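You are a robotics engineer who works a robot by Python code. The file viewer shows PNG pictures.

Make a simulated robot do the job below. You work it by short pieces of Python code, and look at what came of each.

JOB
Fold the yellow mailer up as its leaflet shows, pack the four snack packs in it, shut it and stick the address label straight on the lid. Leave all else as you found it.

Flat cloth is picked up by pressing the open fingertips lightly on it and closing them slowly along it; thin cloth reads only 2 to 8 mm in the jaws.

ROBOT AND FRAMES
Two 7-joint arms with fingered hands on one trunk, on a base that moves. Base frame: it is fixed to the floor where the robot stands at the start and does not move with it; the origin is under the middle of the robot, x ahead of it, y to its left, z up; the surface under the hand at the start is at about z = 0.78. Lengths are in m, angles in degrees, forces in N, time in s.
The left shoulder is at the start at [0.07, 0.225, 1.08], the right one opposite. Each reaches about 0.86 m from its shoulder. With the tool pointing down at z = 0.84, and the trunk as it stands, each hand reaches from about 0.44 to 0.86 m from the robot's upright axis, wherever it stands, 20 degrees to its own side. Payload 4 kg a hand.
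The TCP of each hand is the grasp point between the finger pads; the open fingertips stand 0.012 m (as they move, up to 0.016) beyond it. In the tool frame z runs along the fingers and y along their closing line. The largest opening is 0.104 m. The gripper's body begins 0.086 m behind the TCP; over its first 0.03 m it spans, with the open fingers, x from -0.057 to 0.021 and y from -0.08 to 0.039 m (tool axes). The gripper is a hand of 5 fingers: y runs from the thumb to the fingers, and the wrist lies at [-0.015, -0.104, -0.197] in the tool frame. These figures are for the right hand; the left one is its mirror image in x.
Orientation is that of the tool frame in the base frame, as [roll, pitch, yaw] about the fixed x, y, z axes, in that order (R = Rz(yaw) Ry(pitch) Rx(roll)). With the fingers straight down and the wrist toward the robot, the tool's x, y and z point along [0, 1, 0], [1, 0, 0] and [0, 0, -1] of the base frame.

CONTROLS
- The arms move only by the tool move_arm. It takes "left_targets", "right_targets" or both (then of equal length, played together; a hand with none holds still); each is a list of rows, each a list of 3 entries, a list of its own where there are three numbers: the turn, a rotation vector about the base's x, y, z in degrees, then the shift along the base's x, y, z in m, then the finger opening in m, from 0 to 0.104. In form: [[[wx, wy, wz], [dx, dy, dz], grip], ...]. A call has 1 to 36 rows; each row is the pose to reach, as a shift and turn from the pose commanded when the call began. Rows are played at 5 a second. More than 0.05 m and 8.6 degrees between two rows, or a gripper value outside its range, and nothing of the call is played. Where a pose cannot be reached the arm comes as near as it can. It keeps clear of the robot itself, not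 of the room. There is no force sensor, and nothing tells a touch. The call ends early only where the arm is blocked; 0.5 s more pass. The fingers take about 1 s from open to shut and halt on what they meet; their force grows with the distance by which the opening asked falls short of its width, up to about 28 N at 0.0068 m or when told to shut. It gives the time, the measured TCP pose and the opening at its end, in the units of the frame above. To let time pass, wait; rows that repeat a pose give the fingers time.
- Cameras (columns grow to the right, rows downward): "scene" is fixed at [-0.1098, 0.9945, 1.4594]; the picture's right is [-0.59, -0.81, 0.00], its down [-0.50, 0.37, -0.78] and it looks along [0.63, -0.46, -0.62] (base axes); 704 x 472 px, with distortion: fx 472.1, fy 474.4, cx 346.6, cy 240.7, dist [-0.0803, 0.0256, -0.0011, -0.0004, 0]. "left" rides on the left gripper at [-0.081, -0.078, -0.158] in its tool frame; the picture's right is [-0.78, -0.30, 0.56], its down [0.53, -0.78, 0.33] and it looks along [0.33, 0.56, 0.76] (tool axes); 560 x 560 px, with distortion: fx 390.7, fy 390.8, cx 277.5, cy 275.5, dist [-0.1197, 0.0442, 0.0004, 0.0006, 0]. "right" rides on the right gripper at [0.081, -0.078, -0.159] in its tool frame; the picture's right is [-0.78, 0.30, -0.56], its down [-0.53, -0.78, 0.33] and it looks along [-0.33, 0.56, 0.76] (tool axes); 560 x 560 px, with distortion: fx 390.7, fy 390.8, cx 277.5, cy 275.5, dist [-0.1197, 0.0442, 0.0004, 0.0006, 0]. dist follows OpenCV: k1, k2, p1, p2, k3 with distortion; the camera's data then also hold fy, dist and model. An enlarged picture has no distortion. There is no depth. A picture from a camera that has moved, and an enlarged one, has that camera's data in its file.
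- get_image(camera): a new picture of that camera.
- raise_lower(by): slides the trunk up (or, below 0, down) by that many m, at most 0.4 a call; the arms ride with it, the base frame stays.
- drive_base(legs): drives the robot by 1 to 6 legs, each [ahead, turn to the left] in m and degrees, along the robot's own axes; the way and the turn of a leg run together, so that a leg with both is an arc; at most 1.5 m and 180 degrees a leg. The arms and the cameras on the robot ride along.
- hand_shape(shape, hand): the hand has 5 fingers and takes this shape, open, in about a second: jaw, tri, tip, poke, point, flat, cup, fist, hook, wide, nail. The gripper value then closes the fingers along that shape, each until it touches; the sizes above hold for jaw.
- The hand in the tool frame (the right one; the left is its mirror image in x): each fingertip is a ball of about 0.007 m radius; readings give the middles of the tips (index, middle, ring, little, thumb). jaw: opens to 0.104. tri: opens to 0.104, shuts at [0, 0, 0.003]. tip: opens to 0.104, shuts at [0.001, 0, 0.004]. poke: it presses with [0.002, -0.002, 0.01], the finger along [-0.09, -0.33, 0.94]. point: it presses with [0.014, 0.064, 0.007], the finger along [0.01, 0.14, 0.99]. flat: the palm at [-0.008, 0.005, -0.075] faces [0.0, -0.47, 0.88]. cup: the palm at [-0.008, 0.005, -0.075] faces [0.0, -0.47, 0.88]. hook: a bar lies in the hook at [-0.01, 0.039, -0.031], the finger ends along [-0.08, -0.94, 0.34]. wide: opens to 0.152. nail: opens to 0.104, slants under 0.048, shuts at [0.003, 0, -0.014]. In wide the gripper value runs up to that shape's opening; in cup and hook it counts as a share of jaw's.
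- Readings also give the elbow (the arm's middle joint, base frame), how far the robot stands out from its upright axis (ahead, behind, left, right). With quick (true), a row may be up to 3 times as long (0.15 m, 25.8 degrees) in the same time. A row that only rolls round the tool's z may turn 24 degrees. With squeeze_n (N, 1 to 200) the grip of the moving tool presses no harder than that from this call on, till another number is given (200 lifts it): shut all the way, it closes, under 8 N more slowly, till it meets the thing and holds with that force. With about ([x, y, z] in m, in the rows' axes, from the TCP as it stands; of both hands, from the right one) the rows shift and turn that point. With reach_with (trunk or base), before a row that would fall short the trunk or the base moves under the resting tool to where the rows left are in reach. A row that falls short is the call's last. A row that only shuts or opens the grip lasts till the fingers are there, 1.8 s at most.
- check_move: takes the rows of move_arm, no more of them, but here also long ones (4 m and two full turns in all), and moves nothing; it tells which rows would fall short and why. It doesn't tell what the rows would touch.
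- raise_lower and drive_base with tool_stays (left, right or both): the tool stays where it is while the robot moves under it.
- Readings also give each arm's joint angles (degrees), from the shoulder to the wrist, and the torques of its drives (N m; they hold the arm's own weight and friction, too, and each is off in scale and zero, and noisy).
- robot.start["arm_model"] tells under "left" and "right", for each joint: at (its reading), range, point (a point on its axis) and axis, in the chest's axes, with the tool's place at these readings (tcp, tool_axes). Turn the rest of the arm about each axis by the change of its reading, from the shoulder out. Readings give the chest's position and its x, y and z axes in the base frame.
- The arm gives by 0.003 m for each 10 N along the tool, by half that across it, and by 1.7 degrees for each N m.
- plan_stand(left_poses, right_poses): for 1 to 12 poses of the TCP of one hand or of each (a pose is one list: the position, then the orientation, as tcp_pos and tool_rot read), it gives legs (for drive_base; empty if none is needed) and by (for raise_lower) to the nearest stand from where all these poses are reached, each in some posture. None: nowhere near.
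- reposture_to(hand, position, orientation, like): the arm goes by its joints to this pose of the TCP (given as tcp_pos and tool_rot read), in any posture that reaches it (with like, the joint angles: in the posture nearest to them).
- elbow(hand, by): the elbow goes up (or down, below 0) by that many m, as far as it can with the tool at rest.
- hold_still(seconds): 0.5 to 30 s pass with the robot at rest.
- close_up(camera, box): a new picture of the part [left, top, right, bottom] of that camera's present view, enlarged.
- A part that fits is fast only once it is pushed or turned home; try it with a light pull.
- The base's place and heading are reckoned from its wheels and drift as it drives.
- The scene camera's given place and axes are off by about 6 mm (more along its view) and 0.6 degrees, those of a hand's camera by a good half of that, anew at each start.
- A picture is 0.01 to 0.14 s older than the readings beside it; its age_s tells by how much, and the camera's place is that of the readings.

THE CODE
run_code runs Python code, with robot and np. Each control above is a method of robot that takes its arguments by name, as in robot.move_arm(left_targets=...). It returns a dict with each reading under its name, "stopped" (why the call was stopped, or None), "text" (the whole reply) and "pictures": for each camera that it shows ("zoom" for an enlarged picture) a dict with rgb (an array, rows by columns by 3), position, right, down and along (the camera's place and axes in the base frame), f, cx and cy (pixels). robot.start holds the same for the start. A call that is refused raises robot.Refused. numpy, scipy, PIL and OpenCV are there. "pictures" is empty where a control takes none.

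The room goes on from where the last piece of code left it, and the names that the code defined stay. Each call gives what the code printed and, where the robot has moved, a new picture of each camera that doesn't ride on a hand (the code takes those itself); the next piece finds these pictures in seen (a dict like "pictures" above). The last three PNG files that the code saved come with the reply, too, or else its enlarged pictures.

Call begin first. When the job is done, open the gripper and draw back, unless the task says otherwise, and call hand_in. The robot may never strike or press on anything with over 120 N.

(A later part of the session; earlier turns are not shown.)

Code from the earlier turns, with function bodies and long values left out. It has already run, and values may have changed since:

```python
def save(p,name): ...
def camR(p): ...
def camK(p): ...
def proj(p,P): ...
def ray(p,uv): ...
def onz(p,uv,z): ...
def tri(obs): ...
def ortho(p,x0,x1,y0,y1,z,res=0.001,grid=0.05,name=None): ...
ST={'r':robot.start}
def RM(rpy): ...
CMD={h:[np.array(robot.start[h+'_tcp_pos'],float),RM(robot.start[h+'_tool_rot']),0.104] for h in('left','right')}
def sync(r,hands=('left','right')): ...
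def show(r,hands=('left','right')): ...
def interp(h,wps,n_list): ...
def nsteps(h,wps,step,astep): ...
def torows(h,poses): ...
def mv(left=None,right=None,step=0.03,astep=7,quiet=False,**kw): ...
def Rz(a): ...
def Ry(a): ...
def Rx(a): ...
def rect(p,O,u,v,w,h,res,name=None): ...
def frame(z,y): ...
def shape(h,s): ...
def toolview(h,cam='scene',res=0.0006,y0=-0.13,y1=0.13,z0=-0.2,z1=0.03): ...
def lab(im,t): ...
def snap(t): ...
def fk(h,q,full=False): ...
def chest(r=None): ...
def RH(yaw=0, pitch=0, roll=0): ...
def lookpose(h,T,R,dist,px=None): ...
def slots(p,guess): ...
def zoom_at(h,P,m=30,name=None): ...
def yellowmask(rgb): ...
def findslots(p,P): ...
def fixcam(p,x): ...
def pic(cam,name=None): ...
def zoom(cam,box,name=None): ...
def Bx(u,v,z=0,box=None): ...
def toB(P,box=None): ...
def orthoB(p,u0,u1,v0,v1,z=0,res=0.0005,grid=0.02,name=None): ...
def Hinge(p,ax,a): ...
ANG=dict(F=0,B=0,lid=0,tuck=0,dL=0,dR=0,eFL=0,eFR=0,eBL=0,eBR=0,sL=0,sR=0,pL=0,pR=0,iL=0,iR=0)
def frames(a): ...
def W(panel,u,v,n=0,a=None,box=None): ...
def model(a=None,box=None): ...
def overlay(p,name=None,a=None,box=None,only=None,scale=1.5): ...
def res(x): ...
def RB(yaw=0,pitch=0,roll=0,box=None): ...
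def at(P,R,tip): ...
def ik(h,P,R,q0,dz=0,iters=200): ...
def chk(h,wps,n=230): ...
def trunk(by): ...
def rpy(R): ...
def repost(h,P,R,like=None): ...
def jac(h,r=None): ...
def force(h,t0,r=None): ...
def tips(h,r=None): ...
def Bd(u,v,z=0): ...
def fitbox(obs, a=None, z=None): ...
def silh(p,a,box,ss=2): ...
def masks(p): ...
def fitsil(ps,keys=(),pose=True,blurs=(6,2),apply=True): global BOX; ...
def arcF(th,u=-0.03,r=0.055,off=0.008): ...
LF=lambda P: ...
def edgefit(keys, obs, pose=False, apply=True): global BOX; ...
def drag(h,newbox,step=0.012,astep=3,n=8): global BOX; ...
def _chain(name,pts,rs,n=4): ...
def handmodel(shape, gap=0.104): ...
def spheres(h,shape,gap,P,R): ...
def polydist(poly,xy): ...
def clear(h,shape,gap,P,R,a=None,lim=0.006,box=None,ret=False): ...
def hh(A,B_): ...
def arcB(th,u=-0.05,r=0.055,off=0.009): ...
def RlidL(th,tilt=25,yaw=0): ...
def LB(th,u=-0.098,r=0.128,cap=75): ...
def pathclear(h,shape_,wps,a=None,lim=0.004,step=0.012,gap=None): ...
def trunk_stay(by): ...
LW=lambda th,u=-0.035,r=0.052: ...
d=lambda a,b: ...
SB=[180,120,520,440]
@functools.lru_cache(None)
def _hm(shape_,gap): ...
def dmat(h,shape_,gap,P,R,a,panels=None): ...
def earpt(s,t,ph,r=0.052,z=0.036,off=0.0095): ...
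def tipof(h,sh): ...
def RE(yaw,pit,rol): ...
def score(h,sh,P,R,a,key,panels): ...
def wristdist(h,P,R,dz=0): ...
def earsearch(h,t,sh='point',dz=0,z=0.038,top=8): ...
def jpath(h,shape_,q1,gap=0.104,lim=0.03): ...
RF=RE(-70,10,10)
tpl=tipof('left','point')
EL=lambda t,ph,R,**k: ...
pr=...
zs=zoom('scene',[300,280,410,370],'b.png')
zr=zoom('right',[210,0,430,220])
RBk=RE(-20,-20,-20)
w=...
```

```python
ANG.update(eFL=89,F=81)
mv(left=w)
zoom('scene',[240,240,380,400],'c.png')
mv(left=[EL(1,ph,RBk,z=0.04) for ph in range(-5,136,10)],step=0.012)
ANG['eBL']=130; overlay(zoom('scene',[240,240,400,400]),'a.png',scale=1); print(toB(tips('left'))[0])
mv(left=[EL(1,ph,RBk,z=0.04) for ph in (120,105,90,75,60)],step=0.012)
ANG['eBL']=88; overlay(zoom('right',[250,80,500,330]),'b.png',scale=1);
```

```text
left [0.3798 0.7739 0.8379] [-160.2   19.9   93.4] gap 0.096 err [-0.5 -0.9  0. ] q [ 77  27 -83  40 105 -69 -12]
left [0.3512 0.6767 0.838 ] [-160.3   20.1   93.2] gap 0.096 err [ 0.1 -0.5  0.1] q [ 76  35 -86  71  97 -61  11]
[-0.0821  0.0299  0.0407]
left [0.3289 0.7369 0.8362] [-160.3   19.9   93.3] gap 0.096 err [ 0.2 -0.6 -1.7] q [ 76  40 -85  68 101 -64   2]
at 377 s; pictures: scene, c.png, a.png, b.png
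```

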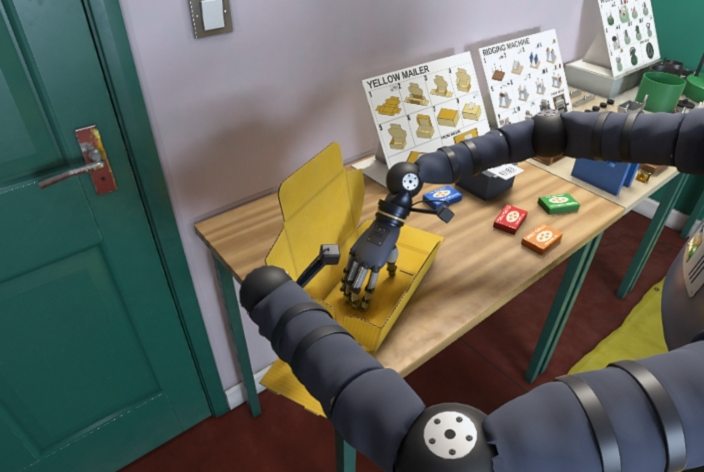

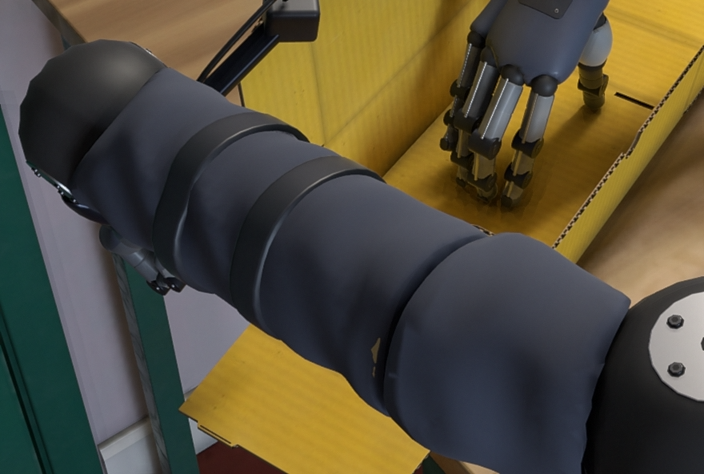

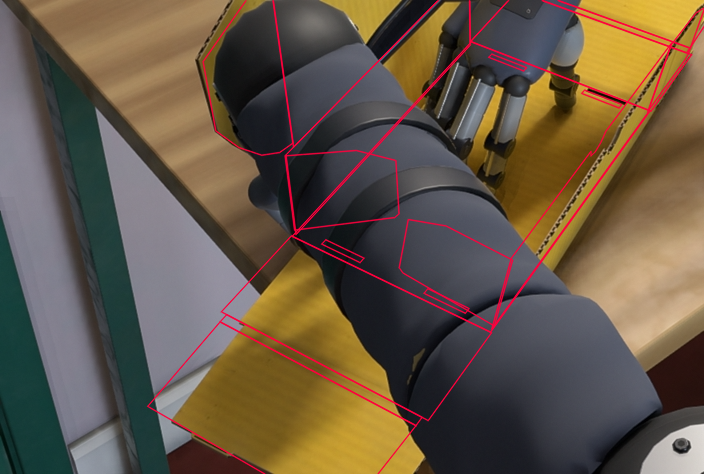

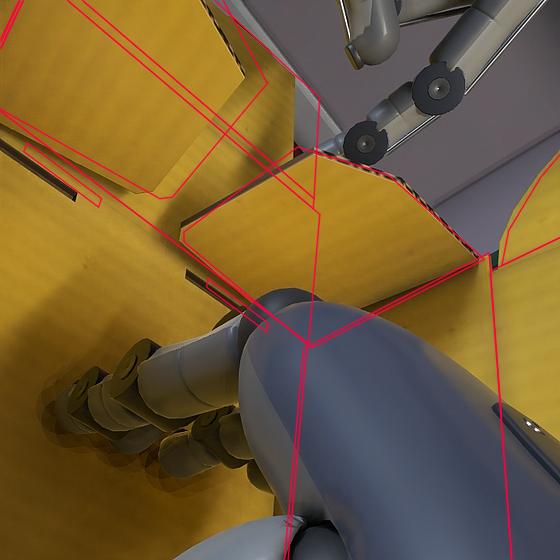

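```python
LPARK=(np.array([0.10,0.74,0.90]),RH(-25,10))
w=[(CMD['left'][0]+Bd(-0.05,0,0.02),None),(CMD['left'][0]+Bd(-0.12,-0.1,0.05),RE(-30,-5,-5)),LPARK]
pathclear('left','point',w); mv(left=w)
p=zoom('scene',SB); fitsil([p],['B','lid'],blurs=(10,5,2)); overlay(p,'a.png',scale=1.5)
zs=zoom('scene',[270,270,410,370],'b.png'); pr=pic('right'); overlay(pr,'c.png')
```

```text
left path 26 clear
left [0.0997 0.7412 0.8979] [169.7  -0.1  91.7] gap 0.096 err [-0.3  1.2 -2.1] q [ 67  99 -86 138  55 -30  31]
box [0.412  0.5679 0.7819] 25.81 {'B': np.float64(81.6), 'lid': np.float64(0.3)} res 955.1
at 379 s; pictures: scene, a.png, b.png, c.png
```

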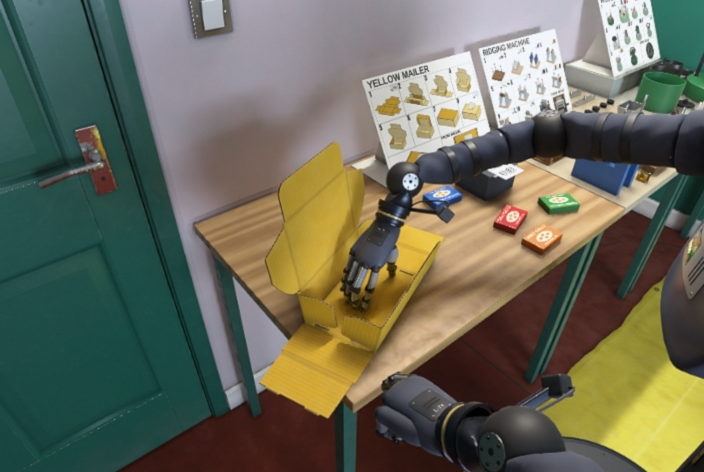

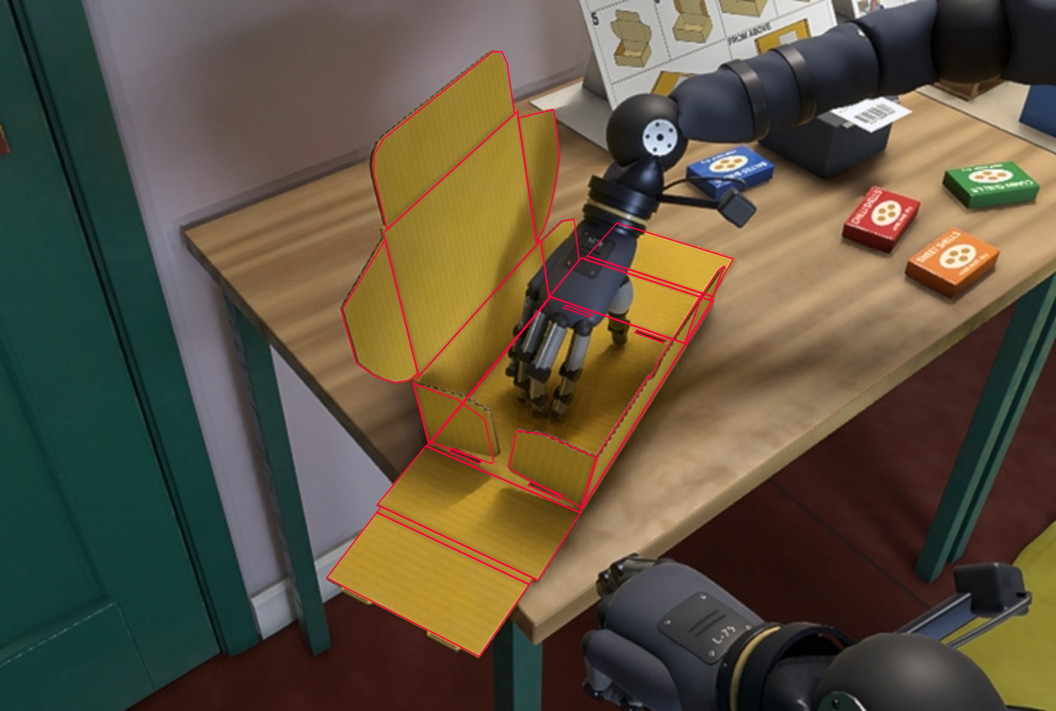

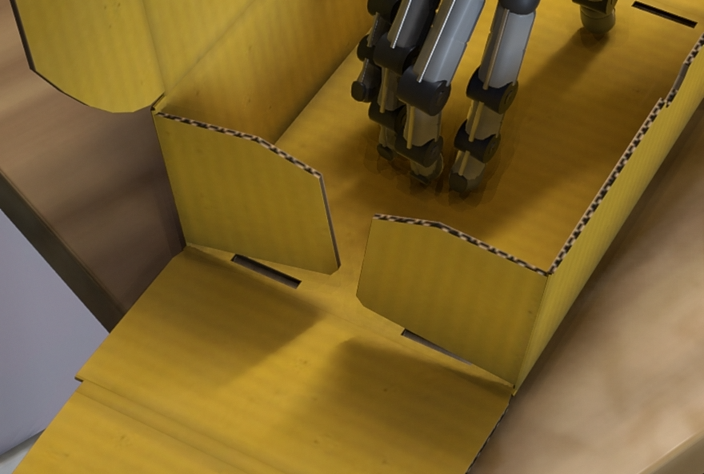

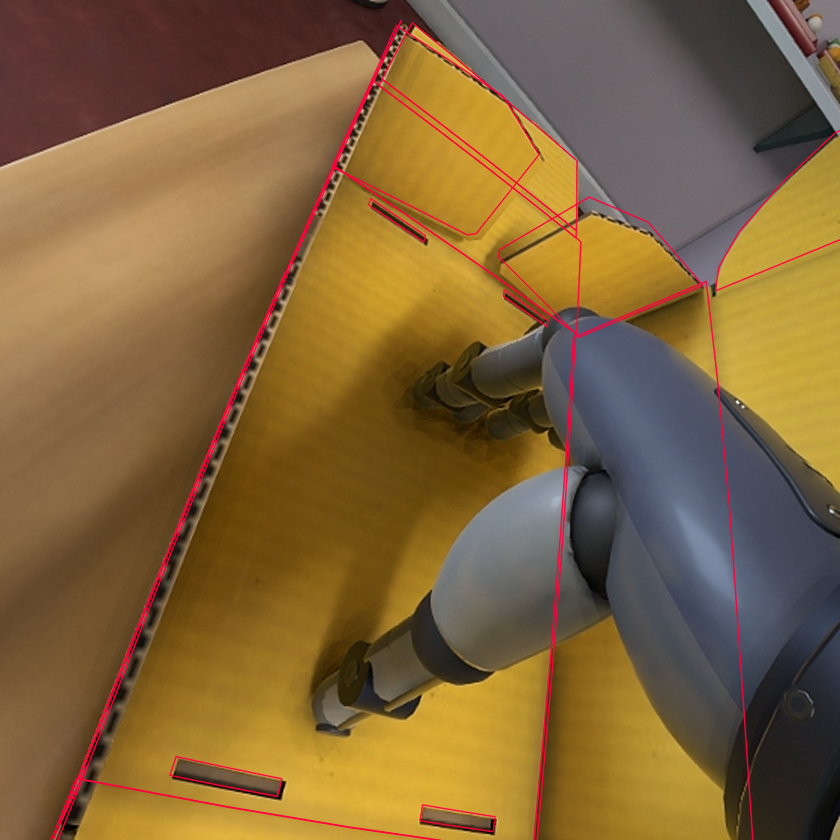

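```python
ANG.update(eBL=95,eFL=88,F=82.5)
RFr=RE(70,10,-10); tpr=tipof('right','point'); RBr=RE(20,-20,20)
w=[(Bx(0.03,-0.012,0.11),RB(85)),(Bx(0.14,-0.06,0.13),RB(75)),(at(Bx(0.22,-0.13,0.13),RFr,tpr),RFr)]
pathclear('right','jaw',w); chk('right',w); mv(right=w)
shape('right','point');print(ST['r']['right_fingertips'])
mv(left=(LPARK[0]+[0.03,0,0.06],None),quiet=True)
shape('left','jaw')
Rl=RB(-80)
w=[(Bx(-0.12,-0.1,0.15),RB(-55)),(Bx(-0.02,-0.012,0.12),Rl),(Bx(-0.02,-0.012,0.022),Rl)]
pathclear('left','jaw',w); r=chk('left',w)
if 'every row' in r['text']:
    mv(left=w); mv(left=(Bx(-0.02,-0.012,0.007),Rl),step=0.005)
    overlay(pic('left'),'a.png'); overlay(pic('right'),'b.png',scale=1)
```

```text
right path 34 clear
right every row is in reach
right [0.4078 0.2519 0.9042] [ 170.    10.2 -174.4] gap 0.1025 err [-4.4 -0.2  0.9] q [ 72  82 -83 116 113 -40 -55]
[[0.014, 0.0679, -0.0012], [-0.0093, -0.0069, -0.0553], [-0.0245, -0.0103, -0.0585], [-0.0369, -0.0096, -0.0608], [0.019, 0.0321, -0.0261]]
left path 36 clear
left every row is in reach
left [0.3934 0.5803 0.8045] [180.    0.   35.8] gap 0.0958 err [ 1.  -0.3  0.6] q [ 69  24 -81  70  97 -55 -44]
left [0.394  0.581  0.7935] [179.2  -0.3  35.9] gap 0.0949 err [1.6 0.4 4.6] q [ 69  24 -82  70  98 -53 -46]
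at 392 s; pictures: scene, a.png, b.png
```

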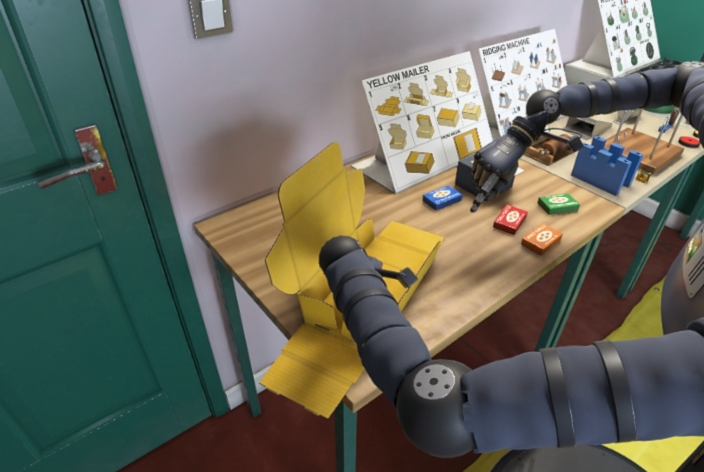

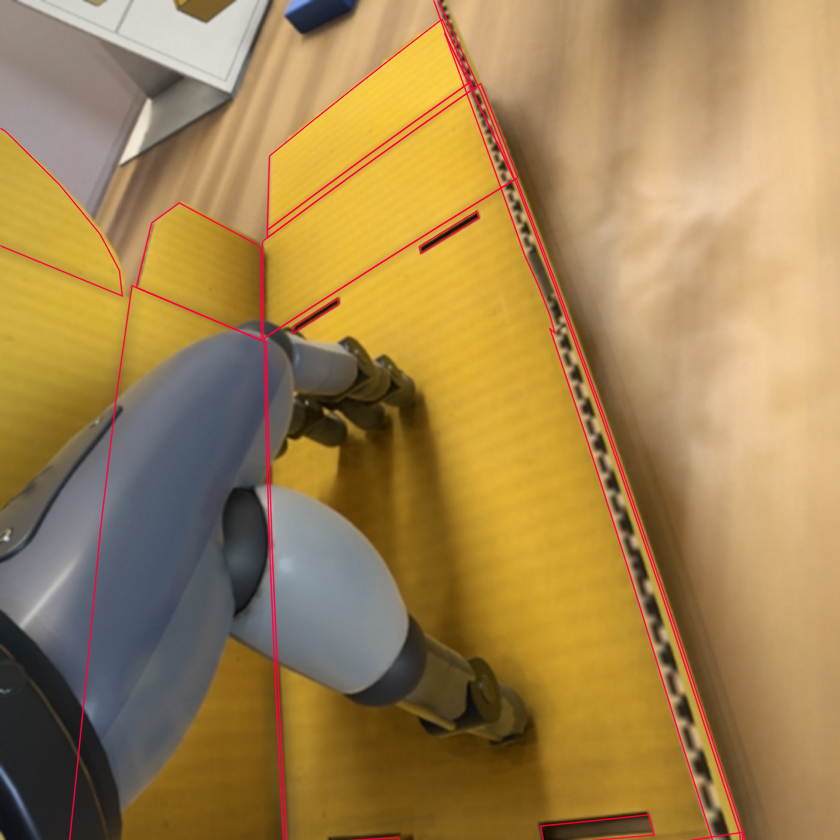

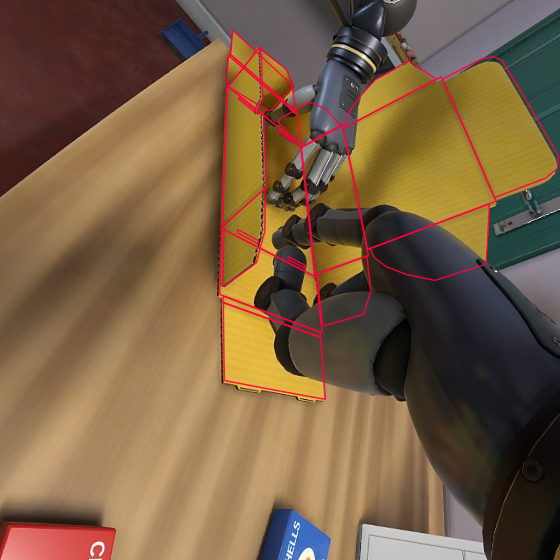

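```python
tpr=np.array([0.014,0.066,-0.001])
ER=lambda t,ph,R,**k:(at(earpt(1,t,ph,**k),R,tpr),R)
w=[(at(Bx(0.18,-0.12,0.07),RFr,tpr),RFr),ER(-1,-22,RFr)]
pathclear('right','point',w); r=chk('right',w+[ER(-1,ph,RFr) for ph in(45,90,130)])
if 'every row' in r['text']:
    mv(right=w)
    mv(right=[ER(-1,ph,RFr) for ph in list(range(-10,131,10))+[134]],step=0.012)
    ANG['eFR']=131; overlay(zoom('left',[150,0,400,250]),'a.png',scale=1); print(toB(tips('right'))[0])
    mv(right=[ER(-1,ph,RFr) for ph in (120,105,90,75,60)],step=0.012)
    ANG['eFR']=90; zl=zoom('left',[150,0,400,250]); overlay(zl,'b.png',scale=1)
w=[(at(Bx(0.2,-0.03,0.07),RFr,tpr),RFr),(at(Bx(0.23,0.04,0.09),RE(45,-5,5),tpr),RE(45,-5,5)),(at(Bx(0.21,0.11,0.06),RBr,tpr),RBr),ER(1,-18,RBr,z=0.04)]
pathclear('right','point',w); r=chk('right',w+[ER(1,ph,RBr,z=0.04) for ph in(45,90,135)])
```

```text
right path 11 clear
right every row is in reach
right [0.4095 0.3186 0.8087] [ 170.1   10.2 -174.3] gap 0.0003 err [-0.8 -0.2  0.6] q [ 67  67 -92 108 100 -27 -49]
right [0.4425 0.4159 0.8073] [ 169.9   10.1 -174.2] gap 0.0958 err [-0.7 -0.9 -0.8] q [ 71  50 -92  95  96 -29 -40]
[ 0.0863 -0.0314  0.0348]
right [0.467  0.358  0.8074] [ 170.    10.1 -174.2] gap 0.0958 err [-0.5 -0.  -0.7] q [ 66  57 -87  94 107 -32 -56]
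right path 25 clear
right every row is in reach
at 404 s; pictures: scene, a.png, b.png
```

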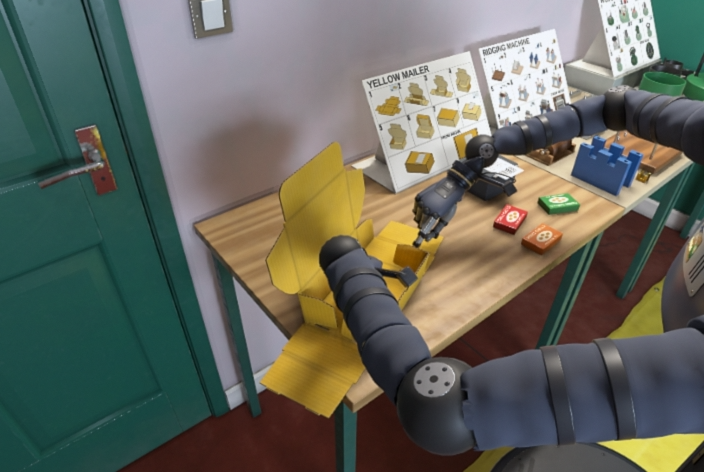

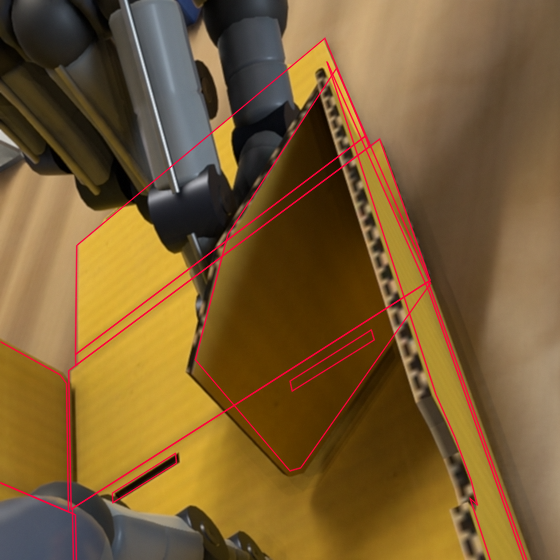

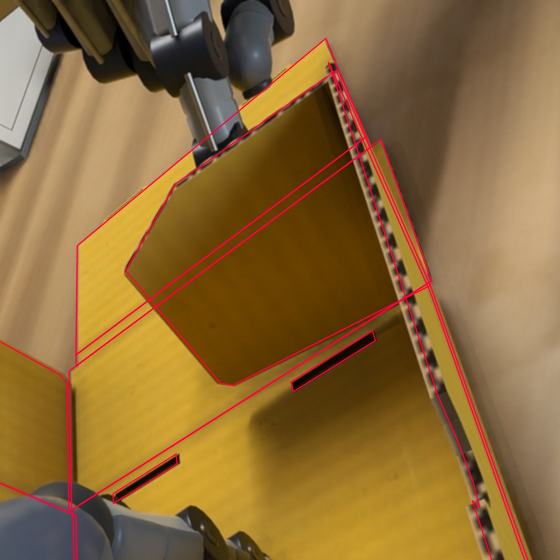

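```python
mv(right=w)
mv(right=[ER(1,ph,RBr,z=0.04) for ph in list(range(-10,131,10))],step=0.012)
ANG['eBR']=128; overlay(zoom('left',[60,60,360,360]),'a.png',scale=1); print(toB(tips('right'))[0])
mv(right=[ER(1,ph,RBr,z=0.04) for ph in (115,100,85,70,55)],step=0.012)
ANG['eBR']=90; zl=zoom('left',[60,60,360,360]); overlay(zl,'b.png',scale=1);
```

```text
right [0.5402 0.4087 0.8386] [-160.1  -20.2  135.8] gap 0.0958 err [-1.9 -0.3  1.2] q [ 82  31 -95  53 111 -61  -2]
right [0.4439 0.4439 0.8395] [-159.9  -20.1  135.6] gap 0.0001 err [-2.6  0.4  2.1] q [  85   36 -101   79  102  -52   22]
[0.0864 0.0239 0.0423]
right [0.481  0.3904 0.8377] [-160.1  -20.1  135.6] gap 0.096 err [-1.2  0.4  0.3] q [ 83  42 -98  76 105 -56  11]
at 417 s; pictures: scene, a.png, b.png
```

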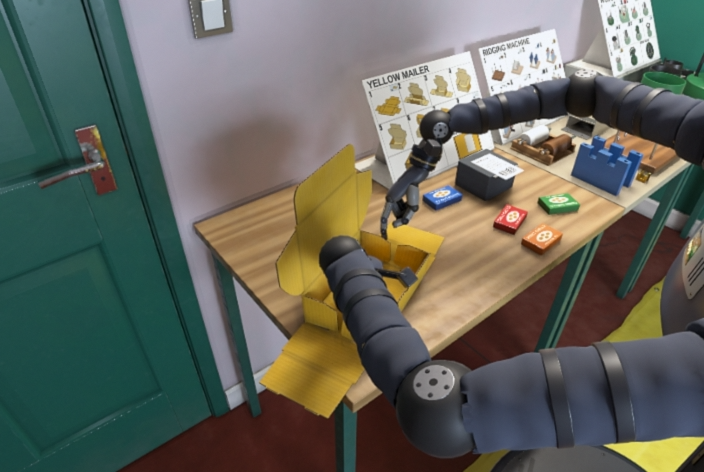

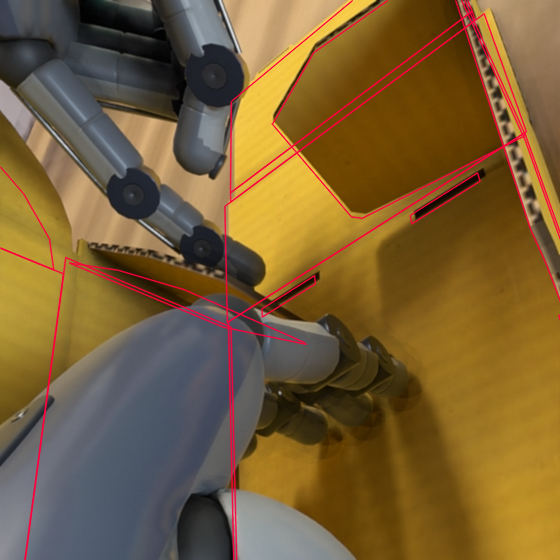

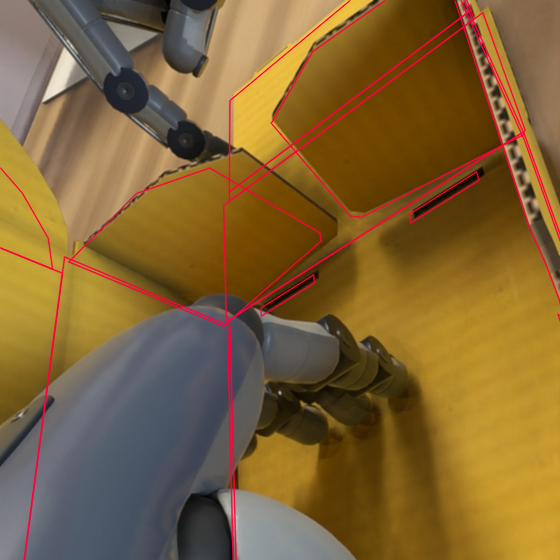

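```python
ANG['B']=88
edgefit(['B','eBR'],[(zl,'base',(.1088,-.0391),None,(449,194)),(zl,'base',(.1088,.0391),None,(291,291)),(zl,'eBR',(.1815,.129),None,(242,150)),(zl,'eBR',(.1815,.0805),None,(337,222)),(zl,'B',(.1125,.1465),None,(76,243))],pose=False)
mv(right=[ER(1,ph,RBr,z=0.04) for ph in (70,85,100,115,125,133,139)],step=0.012)
mv(right=[ER(1,ph,RBr,z=0.04) for ph in (125,110,95,80,65,55)],step=0.012)
ANG['eBR']=90; zl=zoom('left',[60,60,360,360]); overlay(zl,'b.png',scale=1);
```

```text
{'B': np.float64(89.1), 'eBR': np.float64(80.8)} [0.412  0.5679 0.7819] 25.81 [-6.5  3.4 -4.5  4.4  0.2 -0.5 -3.3  1.6  1.9 -0.1]
right [0.4455 0.452  0.8367] [-160.1  -20.1  135.5] gap 0.096 err [-2.2  0.3 -0.7] q [ 83  35 -98  77 100 -53  22]
right [0.4806 0.39   0.8371] [-159.9  -20.2  135.6] gap 0.0002 err [-1.6  0.  -0.3] q [ 81  41 -95  75 103 -56  11]
at 424 s; pictures: scene, b.png
```

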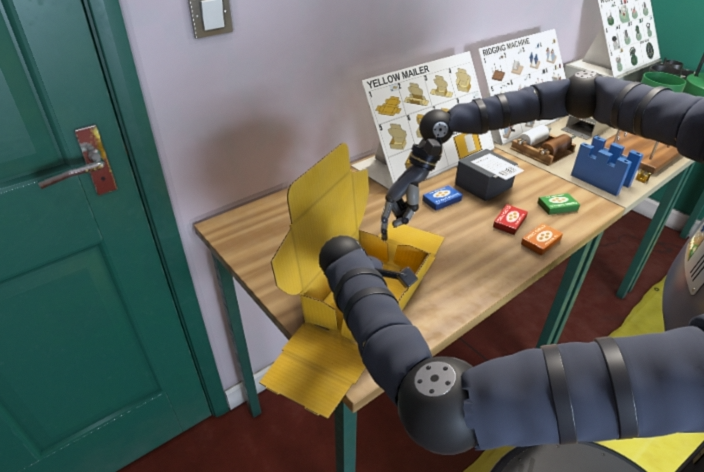

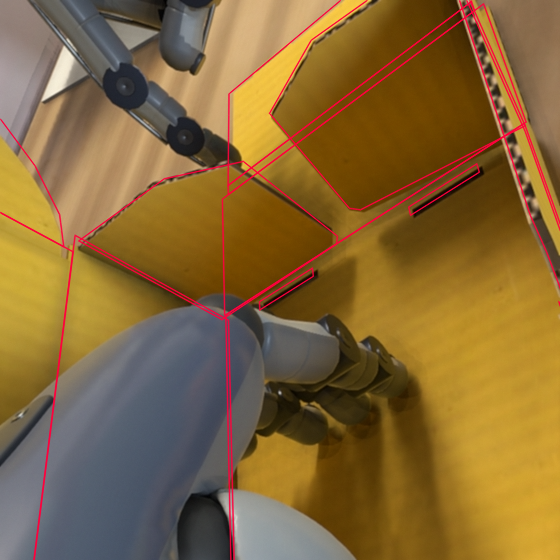

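```python
ANG.update(eBR=90,B=87)
w=[(CMD['right'][0]+Bd(0.04,0,0.03),None),(Bx(0.25,0.0,0.10),RB(60,0)),(Bx(0.25,0.0,0.07),RB(85,5))]
pathclear('right','point',w); chk('right',w); mv(right=w)
shape('right','nail'); mv(right=(None,None,0.045),quiet=True); print(ST['r']['right_fingertips'])
Rn=RB(85,5); tn=np.array(ST['r']['right_fingertips'][4])+[0,0.002,0.0098]
NP=lambda u,z,v=0.0:(at(Bx(u,v,z),Rn,tn),Rn)
mv(right=NP(0.278,0.008),step=0.02)
for z in(0.002,0.0,-0.002,-0.004):
    r=mv(right=NP(0.278,z),quiet=True); print(z,np.round((r['right_tcp_pos']-CMD['right'][0])*1000,1),toB(tips('right'))[[0,4]].ravel(),r['right_fingertips'][4])
overlay(zoom('right',[180,240,380,480]),'a.png',scale=1,only=['iR']);
```

```text
right path 21 clear
right every row is in reach
right [0.5196 0.3423 0.8511] [ 174.7    0.1 -159. ] gap 0.0002 err [-1.2 -0.5 -0.8] q [ 73  45 -80  65 121 -68 -76]
[[0.0007, 0.029, -0.0142], [-0.0093, -0.0039, -0.0471], [-0.025, -0.0071, -0.0549], [-0.0367, -0.0079, -0.0619], [0.0006, -0.0303, -0.0155]]
right [0.5206 0.3449 0.7847] [ 174.6   -0.1 -159.1] gap 0.0436 err [-2.8  0.3 -2. ] q [ 67  41 -81  57 122 -65 -84]
0.002 [-1.1  1.  -0.1] [ 0.2206  0.0043  0.0155  0.2796 -0.0008  0.0113] [0.0006, -0.0303, -0.0155]
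0.0 [-2.2 -0.3 -0.7] [ 0.2213  0.0027  0.0129  0.2803 -0.0023  0.0087] [0.0006, -0.0303, -0.0155]
-0.002 [-1.5  1.5  0.2] [ 0.22    0.0041  0.0118  0.2789 -0.0009  0.0076] [0.0006, -0.0303, -0.0155]
-0.004 [-1.8  1.4  1.7] [ 0.22    0.0038  0.0113  0.278  -0.0006  0.006 ] [0.0, -0.0294, -0.0143]
at 436 s; pictures: scene, a.png
```

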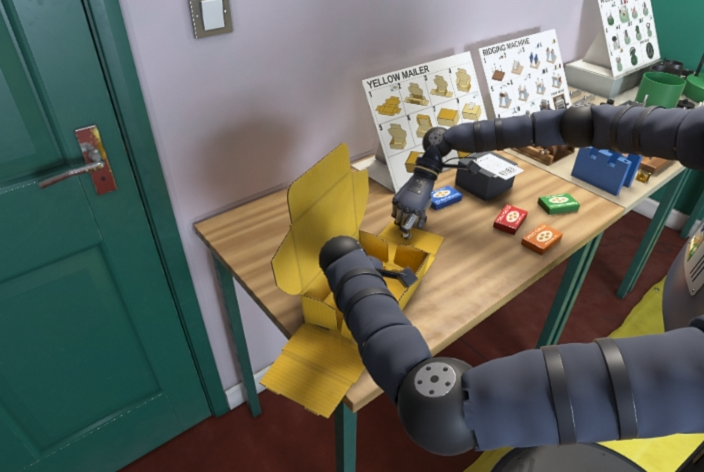

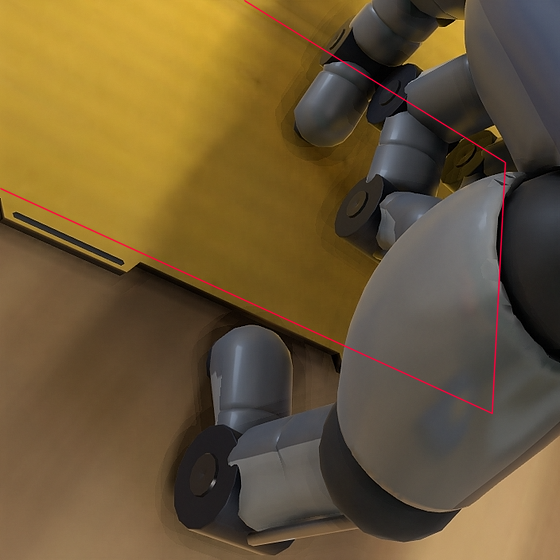

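```python
mv(right=NP(0.262,-0.0035),step=0.004); print(ST['r']['right_fingertips'][4])
zoom('right',[180,240,380,480],'a.png')
mv(right=[NP(0.261,0.002),NP(0.260,0.008),NP(0.258,0.016),NP(0.256,0.025)],step=0.004); print(ST['r']['right_fingertips'][4])
overlay(pic('right'),'b.png',scale=1.3,only=['iR','sR']);
```

```text
right [0.5171 0.3561 0.7762] [ 175.3    0.2 -159.3] gap 0.0453 err [ 0.7 -2.9  1. ] q [ 66  40 -80  57 121 -63 -82]
[0.0001, -0.031, -0.0155]
right [0.5121 0.3604 0.8029] [ 175.2    0.1 -159.3] gap 0.0439 err [-1.7 -4.  -0.8] q [ 69  41 -82  61 121 -63 -79]
[0.0012, -0.0299, -0.0152]
at 443 s; pictures: scene, a.png, b.png
```

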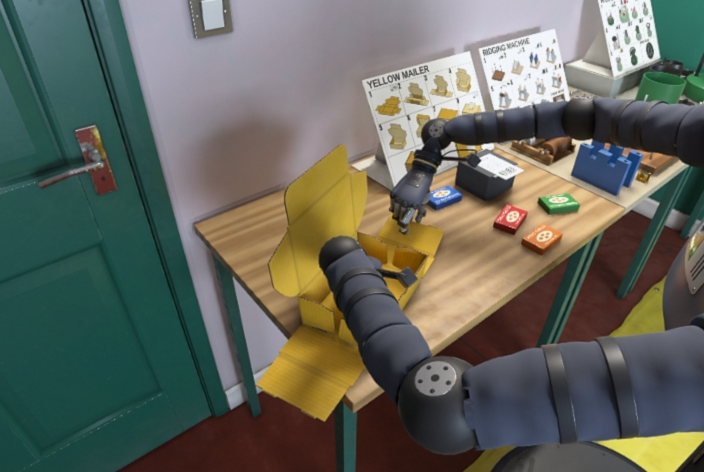

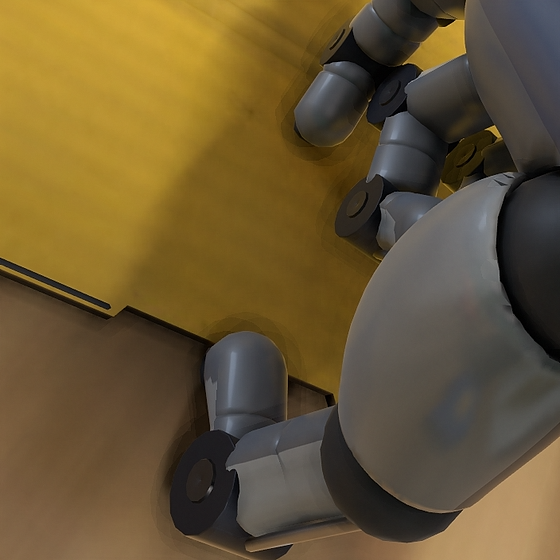

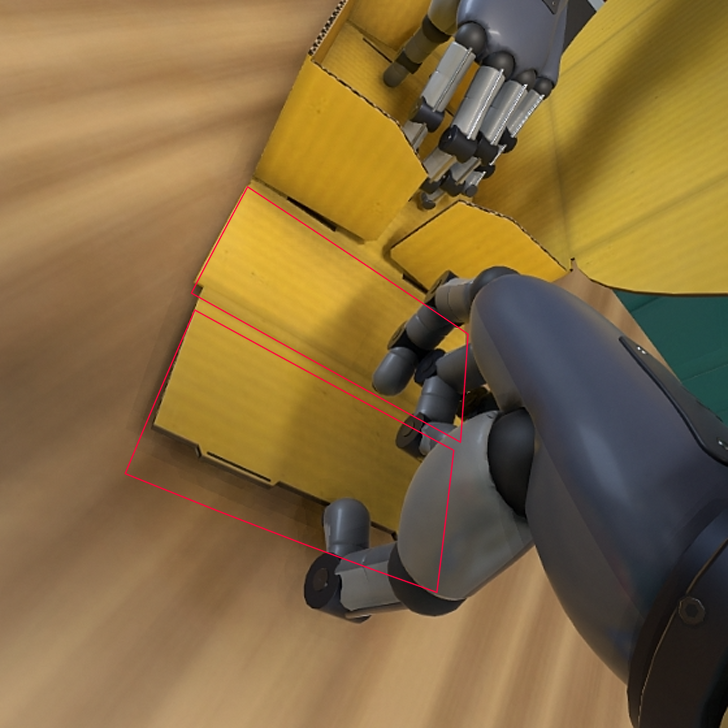

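```python
arcN=lambda th,r:NP(0.111+r*np.cos(np.radians(th)),r*np.sin(np.radians(th)))
w=[arcN(th,r) for th,r in((15,0.146),(20,0.145),(26,0.144),(32,0.143),(38,0.142),(44,0.141),(50,0.14),(56,0.139),(62,0.138))]
print(hh(('jaw',0.104,*CMD['left'][:2]),('tip',0.06,*w[-1])))
mv(right=w,step=0.008)
pic('right','a.png'); pic('left','b.png'); zoom('scene',[330,150,480,290],'c.png');
```

```text
index0/indexT 83
right [0.4776 0.4361 0.9   ] [ 175.1    0.2 -159.2] gap 0.0446 err [-1.3 -0.5 -0.5] q [ 78  38 -82  72 116 -63 -60]
at 449 s; pictures: scene, a.png, b.png, c.png
```

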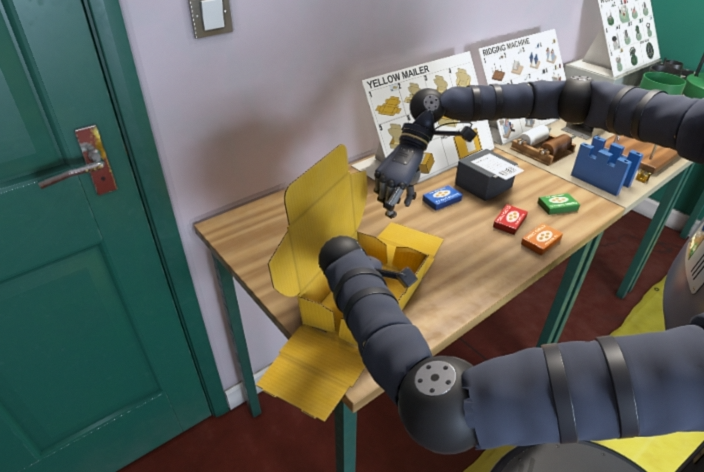

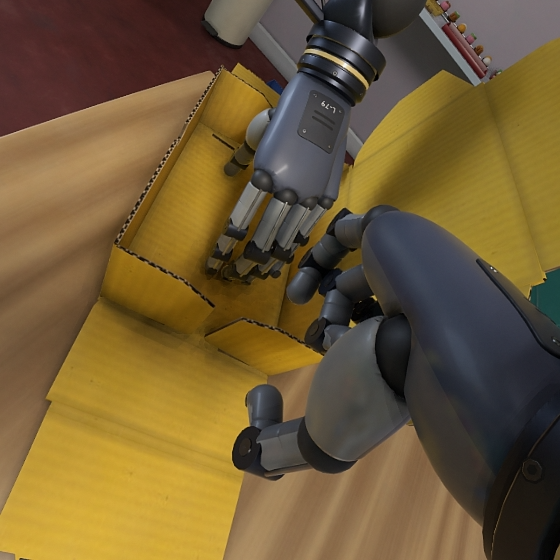

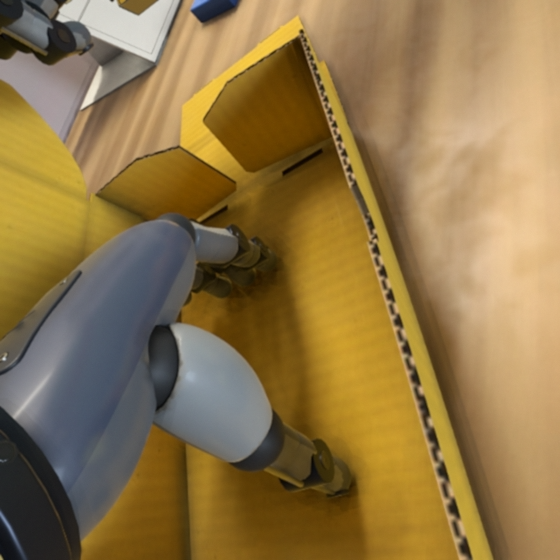

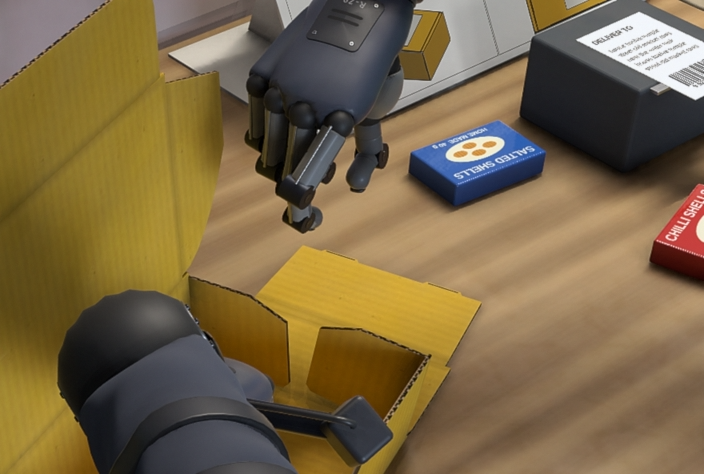

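```python
p=zoom('scene',SB); pr=pic('right'); pl=pic('left')
ANG.update(sR=3,iR=2)
fitsil([p,pr,pl],['B','lid','sR','iR'],blurs=(8,4,2))
overlay(p,'a.png');overlay(pr,'b.png');overlay(pl,'c.png',scale=1);
```

```text
code27:7: RuntimeWarning: invalid value encountered in cast
  if np.isfinite(uv).all(): cv2.fillPoly(m,[np.round(uv*16).astype(np.int32)],255,cv2.LINE_AA,4)
box [0.4086 0.5731 0.7819] 25.82 {'B': np.float64(87.6), 'lid': np.float64(-3.9), 'sR': np.float64(-2.6), 'iR': np.float64(4.0)} res 5127.6
at 451 s; pictures: a.png, b.png, c.png
```

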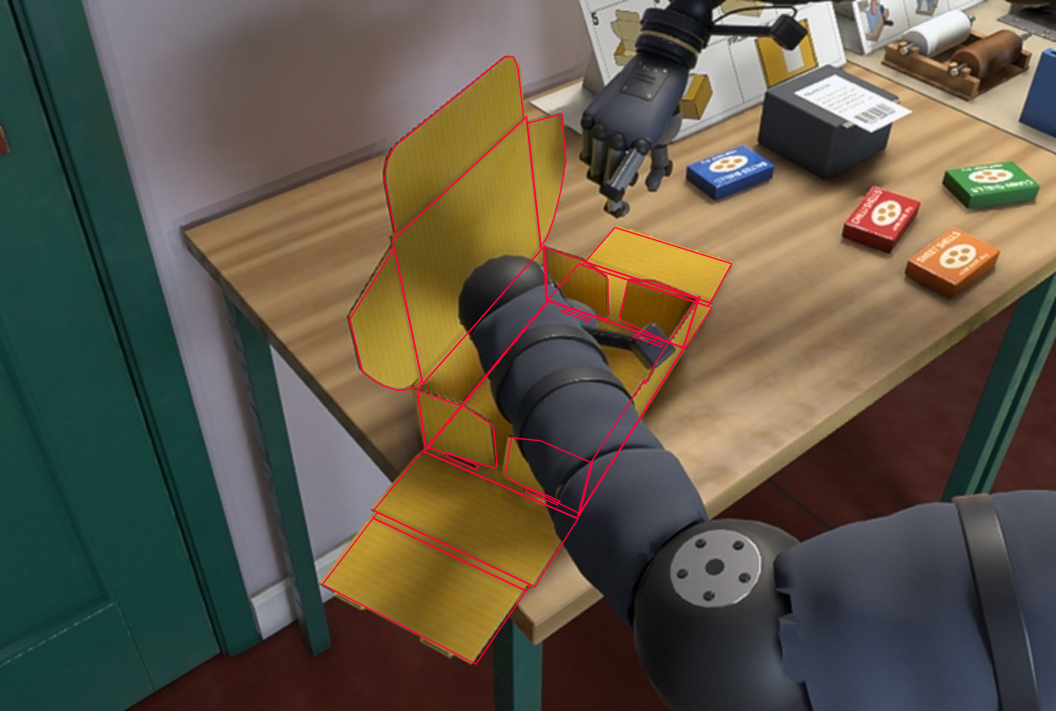

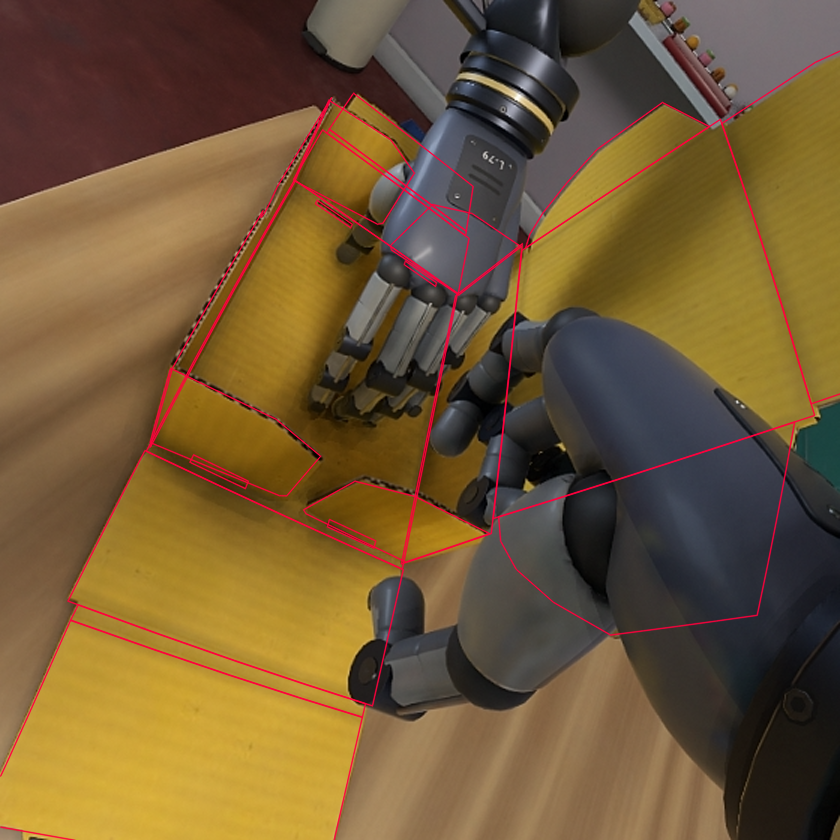

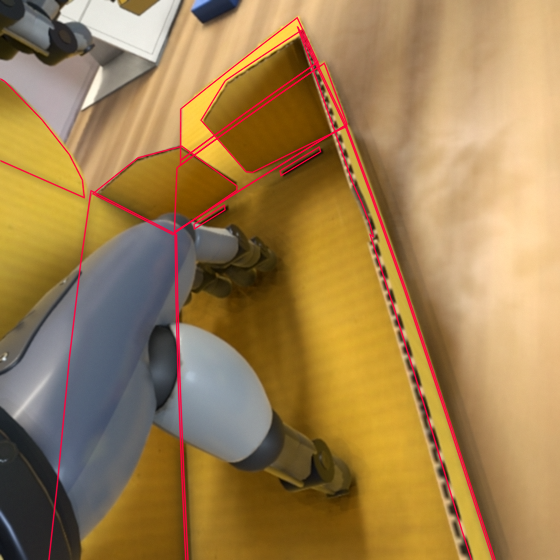

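```python
ANG.update(sR=0,iR=0,lid=-3)
R=RH(-5,0); P=lookpose('right',[0.48,0.09,0.8],R,0.50,(170,170)); print(P)
w=[(Bx(0.25,-0.03,0.17),RB(70,5)),(np.array([0.42,0.2,1.0]),RH(25,0)),(P,R)]
r=chk('right',w)
if 'every row' in r['text']: mv(right=w)
RP=zoom('right',[0,0,360,360],'a.png'); SP=zoom('scene',[410,135,600,265],'b.png')
```

```text
[ 0.2892 -0.0862  1.0244]
right every row is in reach
right [ 0.2871 -0.0857  1.0248] [-179.8    0.   111.5] gap 0.0446 err [-2.1  0.5  0.4] q [100 143 -76 129 102 -74  -9]
at 459 s; pictures: scene, a.png, b.png
```

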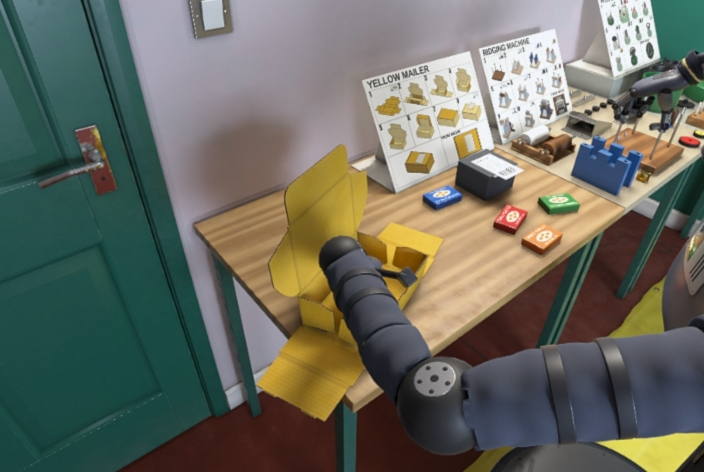

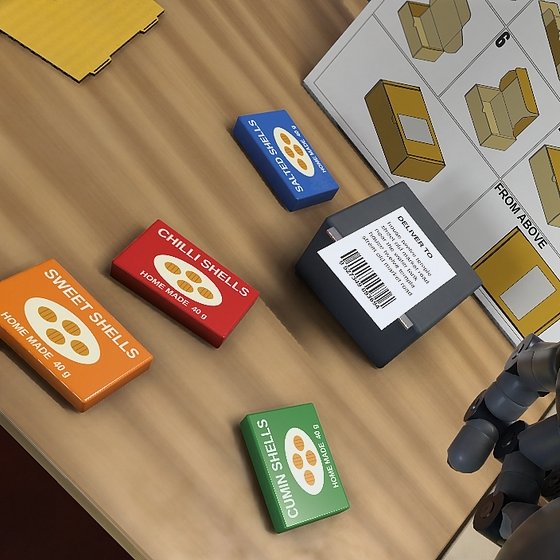

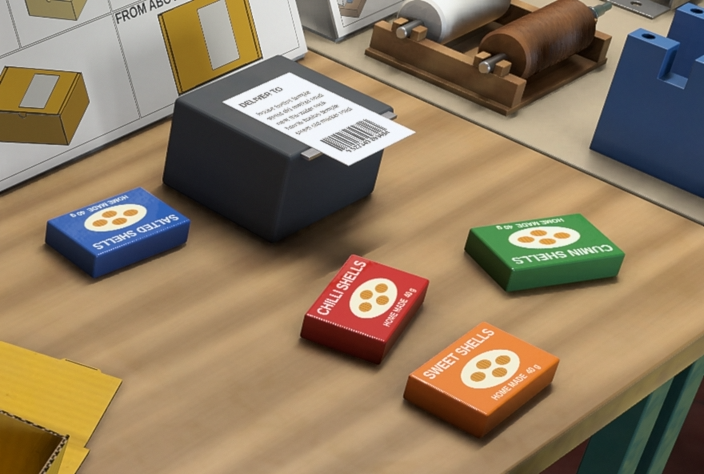

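```python
C={'red':([(113,260),(159,219),(261,294),(221,339)],[(385,341),(304,317),(353,254),(429,280)]),
 'green':([(246,415),(313,402),(350,509),(284,532)],[(513,270),(467,229),(580,213),(625,256)]),
 'blue':([(238,115),(285,110),(341,189),(296,202)],[(97,259),(46,222),(142,187),(190,221)]),
 'orange':([(54,259),(153,357),(84,402)],[(407,376),(496,320),(560,360)]),
 'label':([(314,254),(398,203),(457,273),(382,329)],[(350,165),(223,103),(291,72),(415,132)]),
 'disp':([(327,217),(403,181),(482,279),(420,333)],[(293,158),(176,97),(277,54),(389,112)])}
OB={}
for k,(a,b) in C.items():
    X=[tri([(RP,u),(SP,v)]) for u,v in zip(a,b)]; OB[k]=np.array([x for x,_ in X]); print(k,OB[k].round(4).tolist(),[e[0] for _,e in X],np.linalg.norm(np.diff(OB[k],axis=0),axis=1))
```

```text
red [[0.3762, 0.1516, 0.7967], [0.4279, 0.1704, 0.794], [0.4578, 0.085, 0.7947], [0.4049, 0.0685, 0.7945]] [0.0005, 0.0, 0.0002, 0.0014] [0.055  0.0904 0.0555]
green [[0.3799, 0.0106, 0.7943], [0.4331, -0.01, 0.7924], [0.398, -0.0942, 0.7925], [0.3468, -0.0735, 0.7905]] [0.0005, 0.0003, 0.0008, 0.0013] [0.057  0.0912 0.0553]
blue [[0.5584, 0.2361, 0.796], [0.6144, 0.2323, 0.7949], [0.6087, 0.1416, 0.795], [0.5541, 0.1463, 0.7937]] [0.0008, 0.0002, 0.0002, 0.0014] [0.0562 0.0909 0.0548]
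orange [[0.3453, 0.1672, 0.7941], [0.3488, 0.0768, 0.8001], [0.2992, 0.0735, 0.7944]] [0.0007, 0.0018, 0.0002] [0.0906 0.0501]
label [[0.4815, 0.0766, 0.8515], [0.5933, 0.0846, 0.8538], [0.5992, 0.0049, 0.8531], [0.4872, 0.0007, 0.8512]] [0.0013, 0.0002, 0.001, 0.0003] [0.1122 0.0799 0.1121]
disp [[0.5145, 0.0984, 0.8509], [0.6225, 0.1023, 0.8509], [0.6275, -0.0122, 0.8507], [0.5242, -0.0188, 0.8444]] [0.0007, 0.0008, 0.0004, 0.0005] [0.1081 0.1147 0.1037]
at 459 s; pictures: none, as the robot has not moved
```

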